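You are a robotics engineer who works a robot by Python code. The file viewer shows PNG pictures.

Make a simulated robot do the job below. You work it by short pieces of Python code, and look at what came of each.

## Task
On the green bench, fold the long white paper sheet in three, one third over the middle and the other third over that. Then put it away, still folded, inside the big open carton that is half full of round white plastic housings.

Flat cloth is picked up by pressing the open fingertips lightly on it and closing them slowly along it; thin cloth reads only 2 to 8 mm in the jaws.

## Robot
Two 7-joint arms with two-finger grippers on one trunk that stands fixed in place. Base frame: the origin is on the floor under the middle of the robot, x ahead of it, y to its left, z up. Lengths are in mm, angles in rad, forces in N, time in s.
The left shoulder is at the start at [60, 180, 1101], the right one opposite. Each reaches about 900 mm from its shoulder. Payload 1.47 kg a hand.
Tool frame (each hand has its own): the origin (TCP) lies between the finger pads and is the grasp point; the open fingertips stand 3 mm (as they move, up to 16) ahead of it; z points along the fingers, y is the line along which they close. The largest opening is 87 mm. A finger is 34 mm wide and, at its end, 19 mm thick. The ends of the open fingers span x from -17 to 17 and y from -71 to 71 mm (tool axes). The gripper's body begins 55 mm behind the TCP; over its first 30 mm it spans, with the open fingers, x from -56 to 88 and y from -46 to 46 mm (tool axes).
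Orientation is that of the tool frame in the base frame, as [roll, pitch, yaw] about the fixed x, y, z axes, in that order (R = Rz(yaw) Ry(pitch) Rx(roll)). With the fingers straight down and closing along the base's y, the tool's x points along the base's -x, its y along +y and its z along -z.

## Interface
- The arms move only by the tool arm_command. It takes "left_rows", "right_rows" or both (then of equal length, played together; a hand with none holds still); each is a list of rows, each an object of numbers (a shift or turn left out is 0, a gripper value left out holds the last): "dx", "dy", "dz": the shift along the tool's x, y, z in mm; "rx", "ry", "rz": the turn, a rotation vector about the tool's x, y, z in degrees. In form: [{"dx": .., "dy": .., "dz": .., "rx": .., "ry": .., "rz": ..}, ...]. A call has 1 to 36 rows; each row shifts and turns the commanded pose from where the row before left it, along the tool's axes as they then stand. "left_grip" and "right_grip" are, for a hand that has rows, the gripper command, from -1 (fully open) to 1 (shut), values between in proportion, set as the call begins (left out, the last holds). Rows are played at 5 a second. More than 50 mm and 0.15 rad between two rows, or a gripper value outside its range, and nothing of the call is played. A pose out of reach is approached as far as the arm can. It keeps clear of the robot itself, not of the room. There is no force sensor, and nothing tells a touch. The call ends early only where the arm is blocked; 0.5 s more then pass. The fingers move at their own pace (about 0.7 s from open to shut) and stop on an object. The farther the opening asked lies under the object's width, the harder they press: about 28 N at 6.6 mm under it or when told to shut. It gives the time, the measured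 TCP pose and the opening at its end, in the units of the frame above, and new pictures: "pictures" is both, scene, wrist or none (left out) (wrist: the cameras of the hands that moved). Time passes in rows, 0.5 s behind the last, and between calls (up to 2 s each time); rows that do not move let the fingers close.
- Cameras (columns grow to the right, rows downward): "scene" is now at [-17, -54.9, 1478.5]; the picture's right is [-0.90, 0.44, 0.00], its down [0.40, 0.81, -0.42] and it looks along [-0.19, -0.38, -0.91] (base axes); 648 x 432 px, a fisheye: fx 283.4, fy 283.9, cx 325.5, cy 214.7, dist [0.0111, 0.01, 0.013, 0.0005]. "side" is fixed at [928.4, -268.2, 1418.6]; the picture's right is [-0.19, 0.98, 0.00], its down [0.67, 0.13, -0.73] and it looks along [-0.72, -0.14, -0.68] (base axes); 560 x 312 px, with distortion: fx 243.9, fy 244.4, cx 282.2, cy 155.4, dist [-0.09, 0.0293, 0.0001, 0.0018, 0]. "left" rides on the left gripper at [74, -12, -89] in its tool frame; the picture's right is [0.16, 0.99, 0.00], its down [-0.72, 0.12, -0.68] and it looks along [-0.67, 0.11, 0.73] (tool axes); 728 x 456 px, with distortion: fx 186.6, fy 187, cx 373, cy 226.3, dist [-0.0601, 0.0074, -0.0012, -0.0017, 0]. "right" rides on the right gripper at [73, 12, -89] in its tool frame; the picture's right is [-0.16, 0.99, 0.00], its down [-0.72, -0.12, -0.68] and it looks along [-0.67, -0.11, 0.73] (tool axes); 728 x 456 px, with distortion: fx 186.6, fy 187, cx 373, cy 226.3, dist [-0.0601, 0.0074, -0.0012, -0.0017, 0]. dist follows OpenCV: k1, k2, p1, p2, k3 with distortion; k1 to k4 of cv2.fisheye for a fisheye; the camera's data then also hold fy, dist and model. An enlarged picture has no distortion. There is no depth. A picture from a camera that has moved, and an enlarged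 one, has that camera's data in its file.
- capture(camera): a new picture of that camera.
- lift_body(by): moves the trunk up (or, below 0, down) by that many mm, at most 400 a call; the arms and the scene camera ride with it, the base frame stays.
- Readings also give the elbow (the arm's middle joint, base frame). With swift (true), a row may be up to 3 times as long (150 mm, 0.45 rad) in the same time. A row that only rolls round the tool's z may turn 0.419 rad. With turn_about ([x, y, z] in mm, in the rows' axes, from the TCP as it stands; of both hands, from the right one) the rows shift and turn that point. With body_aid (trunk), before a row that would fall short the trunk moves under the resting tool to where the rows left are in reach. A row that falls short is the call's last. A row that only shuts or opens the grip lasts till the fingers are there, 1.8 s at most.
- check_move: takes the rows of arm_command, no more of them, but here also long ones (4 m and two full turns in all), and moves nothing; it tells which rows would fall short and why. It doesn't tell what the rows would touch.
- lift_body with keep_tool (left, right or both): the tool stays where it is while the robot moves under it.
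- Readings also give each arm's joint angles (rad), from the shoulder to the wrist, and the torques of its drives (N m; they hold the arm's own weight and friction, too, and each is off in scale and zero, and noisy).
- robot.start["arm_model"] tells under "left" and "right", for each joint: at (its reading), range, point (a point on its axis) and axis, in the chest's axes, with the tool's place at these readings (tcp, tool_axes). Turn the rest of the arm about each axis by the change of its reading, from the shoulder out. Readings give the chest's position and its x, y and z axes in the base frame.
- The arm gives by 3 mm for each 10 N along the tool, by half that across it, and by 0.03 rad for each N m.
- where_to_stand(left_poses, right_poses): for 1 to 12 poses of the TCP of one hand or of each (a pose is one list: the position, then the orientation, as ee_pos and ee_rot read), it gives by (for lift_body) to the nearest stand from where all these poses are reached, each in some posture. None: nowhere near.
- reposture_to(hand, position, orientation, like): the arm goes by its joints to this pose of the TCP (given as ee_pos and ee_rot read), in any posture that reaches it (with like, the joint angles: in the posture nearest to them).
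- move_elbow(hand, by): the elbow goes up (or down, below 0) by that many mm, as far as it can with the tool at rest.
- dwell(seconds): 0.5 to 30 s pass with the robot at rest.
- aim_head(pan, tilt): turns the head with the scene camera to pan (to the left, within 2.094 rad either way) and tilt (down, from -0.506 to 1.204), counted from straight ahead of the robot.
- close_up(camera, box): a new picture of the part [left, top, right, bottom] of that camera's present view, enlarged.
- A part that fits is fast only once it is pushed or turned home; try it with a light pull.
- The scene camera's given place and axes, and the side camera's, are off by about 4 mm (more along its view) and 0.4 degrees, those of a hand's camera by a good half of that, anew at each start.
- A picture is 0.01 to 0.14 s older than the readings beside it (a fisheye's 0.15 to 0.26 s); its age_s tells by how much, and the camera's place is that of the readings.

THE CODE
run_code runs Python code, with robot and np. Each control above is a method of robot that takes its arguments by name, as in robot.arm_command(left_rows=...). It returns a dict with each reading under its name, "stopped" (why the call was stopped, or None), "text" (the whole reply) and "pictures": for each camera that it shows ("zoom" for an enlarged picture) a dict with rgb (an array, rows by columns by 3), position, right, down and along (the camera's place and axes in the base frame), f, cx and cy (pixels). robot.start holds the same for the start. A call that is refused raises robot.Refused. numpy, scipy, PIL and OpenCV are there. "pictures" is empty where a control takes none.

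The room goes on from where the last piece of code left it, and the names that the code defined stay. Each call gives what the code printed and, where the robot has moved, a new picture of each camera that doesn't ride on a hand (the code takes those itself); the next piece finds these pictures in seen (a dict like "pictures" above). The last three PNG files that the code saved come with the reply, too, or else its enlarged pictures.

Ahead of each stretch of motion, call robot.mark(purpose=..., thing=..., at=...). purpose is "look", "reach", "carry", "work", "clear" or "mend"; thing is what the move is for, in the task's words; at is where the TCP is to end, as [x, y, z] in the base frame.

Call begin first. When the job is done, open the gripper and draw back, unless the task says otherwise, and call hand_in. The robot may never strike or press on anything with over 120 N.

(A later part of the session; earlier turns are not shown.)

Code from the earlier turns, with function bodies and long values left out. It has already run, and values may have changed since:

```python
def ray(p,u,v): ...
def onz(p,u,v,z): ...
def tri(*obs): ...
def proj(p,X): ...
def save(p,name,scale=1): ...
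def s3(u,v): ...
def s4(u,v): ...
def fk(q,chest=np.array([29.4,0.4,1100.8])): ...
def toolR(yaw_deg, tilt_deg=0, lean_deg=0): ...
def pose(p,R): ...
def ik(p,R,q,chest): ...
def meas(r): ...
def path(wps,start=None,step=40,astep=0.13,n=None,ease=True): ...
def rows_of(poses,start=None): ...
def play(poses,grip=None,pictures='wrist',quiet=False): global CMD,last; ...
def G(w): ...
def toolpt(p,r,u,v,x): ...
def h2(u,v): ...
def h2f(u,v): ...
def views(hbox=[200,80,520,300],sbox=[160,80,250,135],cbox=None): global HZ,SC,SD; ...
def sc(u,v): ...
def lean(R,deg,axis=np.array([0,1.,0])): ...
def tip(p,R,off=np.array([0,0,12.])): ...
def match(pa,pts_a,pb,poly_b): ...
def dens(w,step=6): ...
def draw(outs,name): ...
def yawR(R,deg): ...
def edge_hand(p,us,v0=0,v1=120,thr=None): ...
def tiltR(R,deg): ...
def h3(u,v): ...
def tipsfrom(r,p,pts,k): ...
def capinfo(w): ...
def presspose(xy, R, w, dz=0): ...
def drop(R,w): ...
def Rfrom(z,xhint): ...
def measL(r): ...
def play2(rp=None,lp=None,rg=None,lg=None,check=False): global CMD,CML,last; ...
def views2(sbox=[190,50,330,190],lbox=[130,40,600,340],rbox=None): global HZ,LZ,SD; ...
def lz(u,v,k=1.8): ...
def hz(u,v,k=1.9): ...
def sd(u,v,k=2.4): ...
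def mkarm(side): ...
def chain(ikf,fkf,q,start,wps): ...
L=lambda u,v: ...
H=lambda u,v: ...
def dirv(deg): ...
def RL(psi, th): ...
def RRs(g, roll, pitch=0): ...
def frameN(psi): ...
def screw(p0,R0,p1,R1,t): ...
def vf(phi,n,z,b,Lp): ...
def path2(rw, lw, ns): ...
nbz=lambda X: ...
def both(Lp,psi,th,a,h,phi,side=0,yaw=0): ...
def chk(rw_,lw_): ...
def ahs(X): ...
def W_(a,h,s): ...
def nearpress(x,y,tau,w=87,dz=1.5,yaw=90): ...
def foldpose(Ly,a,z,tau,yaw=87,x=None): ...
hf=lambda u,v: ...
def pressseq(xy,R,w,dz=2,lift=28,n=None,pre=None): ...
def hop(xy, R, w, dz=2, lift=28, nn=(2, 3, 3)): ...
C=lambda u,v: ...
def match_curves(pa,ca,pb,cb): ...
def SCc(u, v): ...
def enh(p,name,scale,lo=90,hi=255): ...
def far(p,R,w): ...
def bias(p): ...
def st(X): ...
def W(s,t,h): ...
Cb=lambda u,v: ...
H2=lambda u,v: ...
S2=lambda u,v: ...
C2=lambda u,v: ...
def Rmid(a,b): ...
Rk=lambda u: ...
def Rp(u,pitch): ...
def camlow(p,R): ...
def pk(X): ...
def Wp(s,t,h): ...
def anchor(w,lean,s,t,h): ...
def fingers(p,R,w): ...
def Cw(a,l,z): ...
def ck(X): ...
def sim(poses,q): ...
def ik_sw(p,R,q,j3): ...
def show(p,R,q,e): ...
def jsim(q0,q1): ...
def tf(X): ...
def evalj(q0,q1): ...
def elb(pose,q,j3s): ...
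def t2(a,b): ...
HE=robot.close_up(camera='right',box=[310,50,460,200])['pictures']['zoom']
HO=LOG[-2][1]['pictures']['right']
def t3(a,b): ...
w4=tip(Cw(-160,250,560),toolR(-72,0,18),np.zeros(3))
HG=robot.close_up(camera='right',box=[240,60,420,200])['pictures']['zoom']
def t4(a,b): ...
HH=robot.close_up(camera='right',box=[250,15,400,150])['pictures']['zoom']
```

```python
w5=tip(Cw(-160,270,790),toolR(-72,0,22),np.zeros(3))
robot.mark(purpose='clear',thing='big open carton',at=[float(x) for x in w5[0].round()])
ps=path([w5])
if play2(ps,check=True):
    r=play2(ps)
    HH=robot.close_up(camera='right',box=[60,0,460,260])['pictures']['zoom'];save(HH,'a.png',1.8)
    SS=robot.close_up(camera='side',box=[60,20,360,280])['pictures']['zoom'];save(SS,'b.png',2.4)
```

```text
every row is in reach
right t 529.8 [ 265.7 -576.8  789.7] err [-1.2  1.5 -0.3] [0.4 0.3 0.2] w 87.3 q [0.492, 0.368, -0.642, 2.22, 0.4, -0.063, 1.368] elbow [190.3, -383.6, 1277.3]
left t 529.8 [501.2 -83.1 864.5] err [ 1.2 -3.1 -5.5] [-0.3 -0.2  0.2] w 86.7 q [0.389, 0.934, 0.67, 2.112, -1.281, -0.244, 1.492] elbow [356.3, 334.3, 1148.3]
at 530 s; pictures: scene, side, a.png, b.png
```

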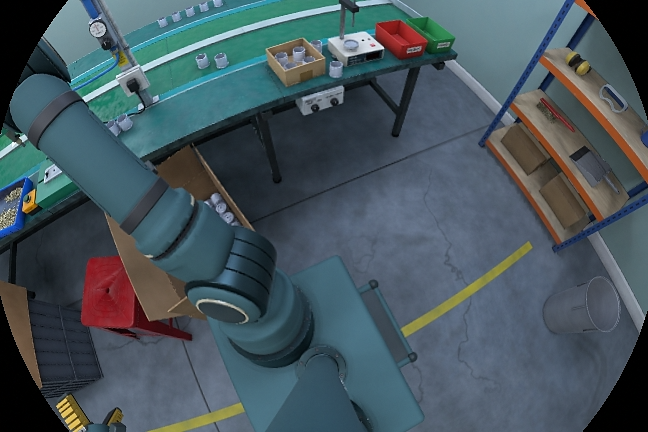

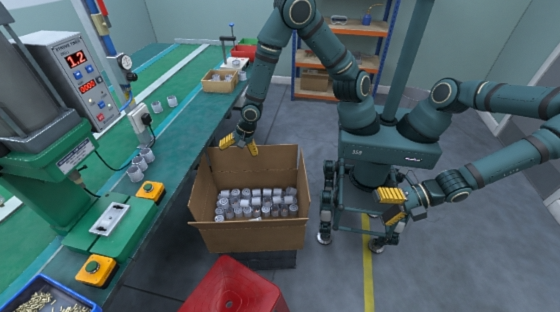

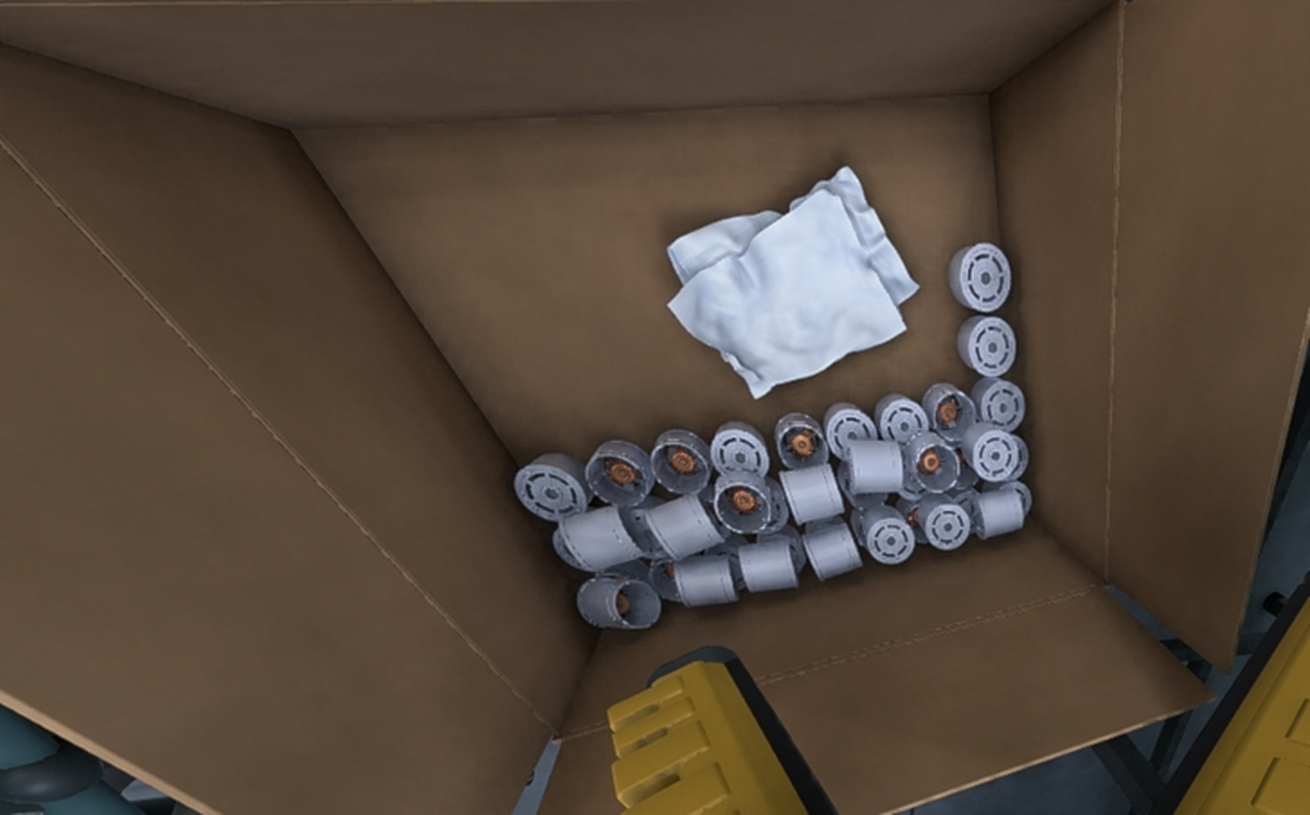

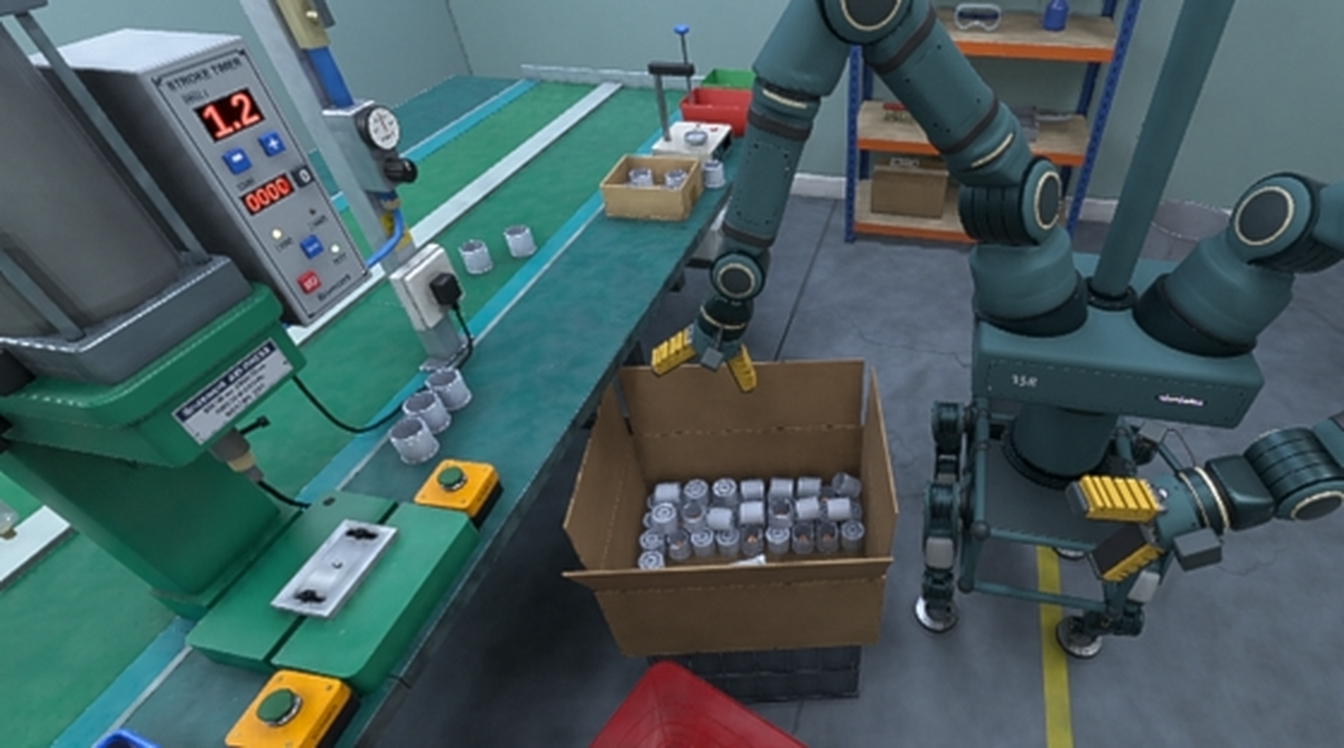

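Request:
hand_in()

```text
Handed in.
```

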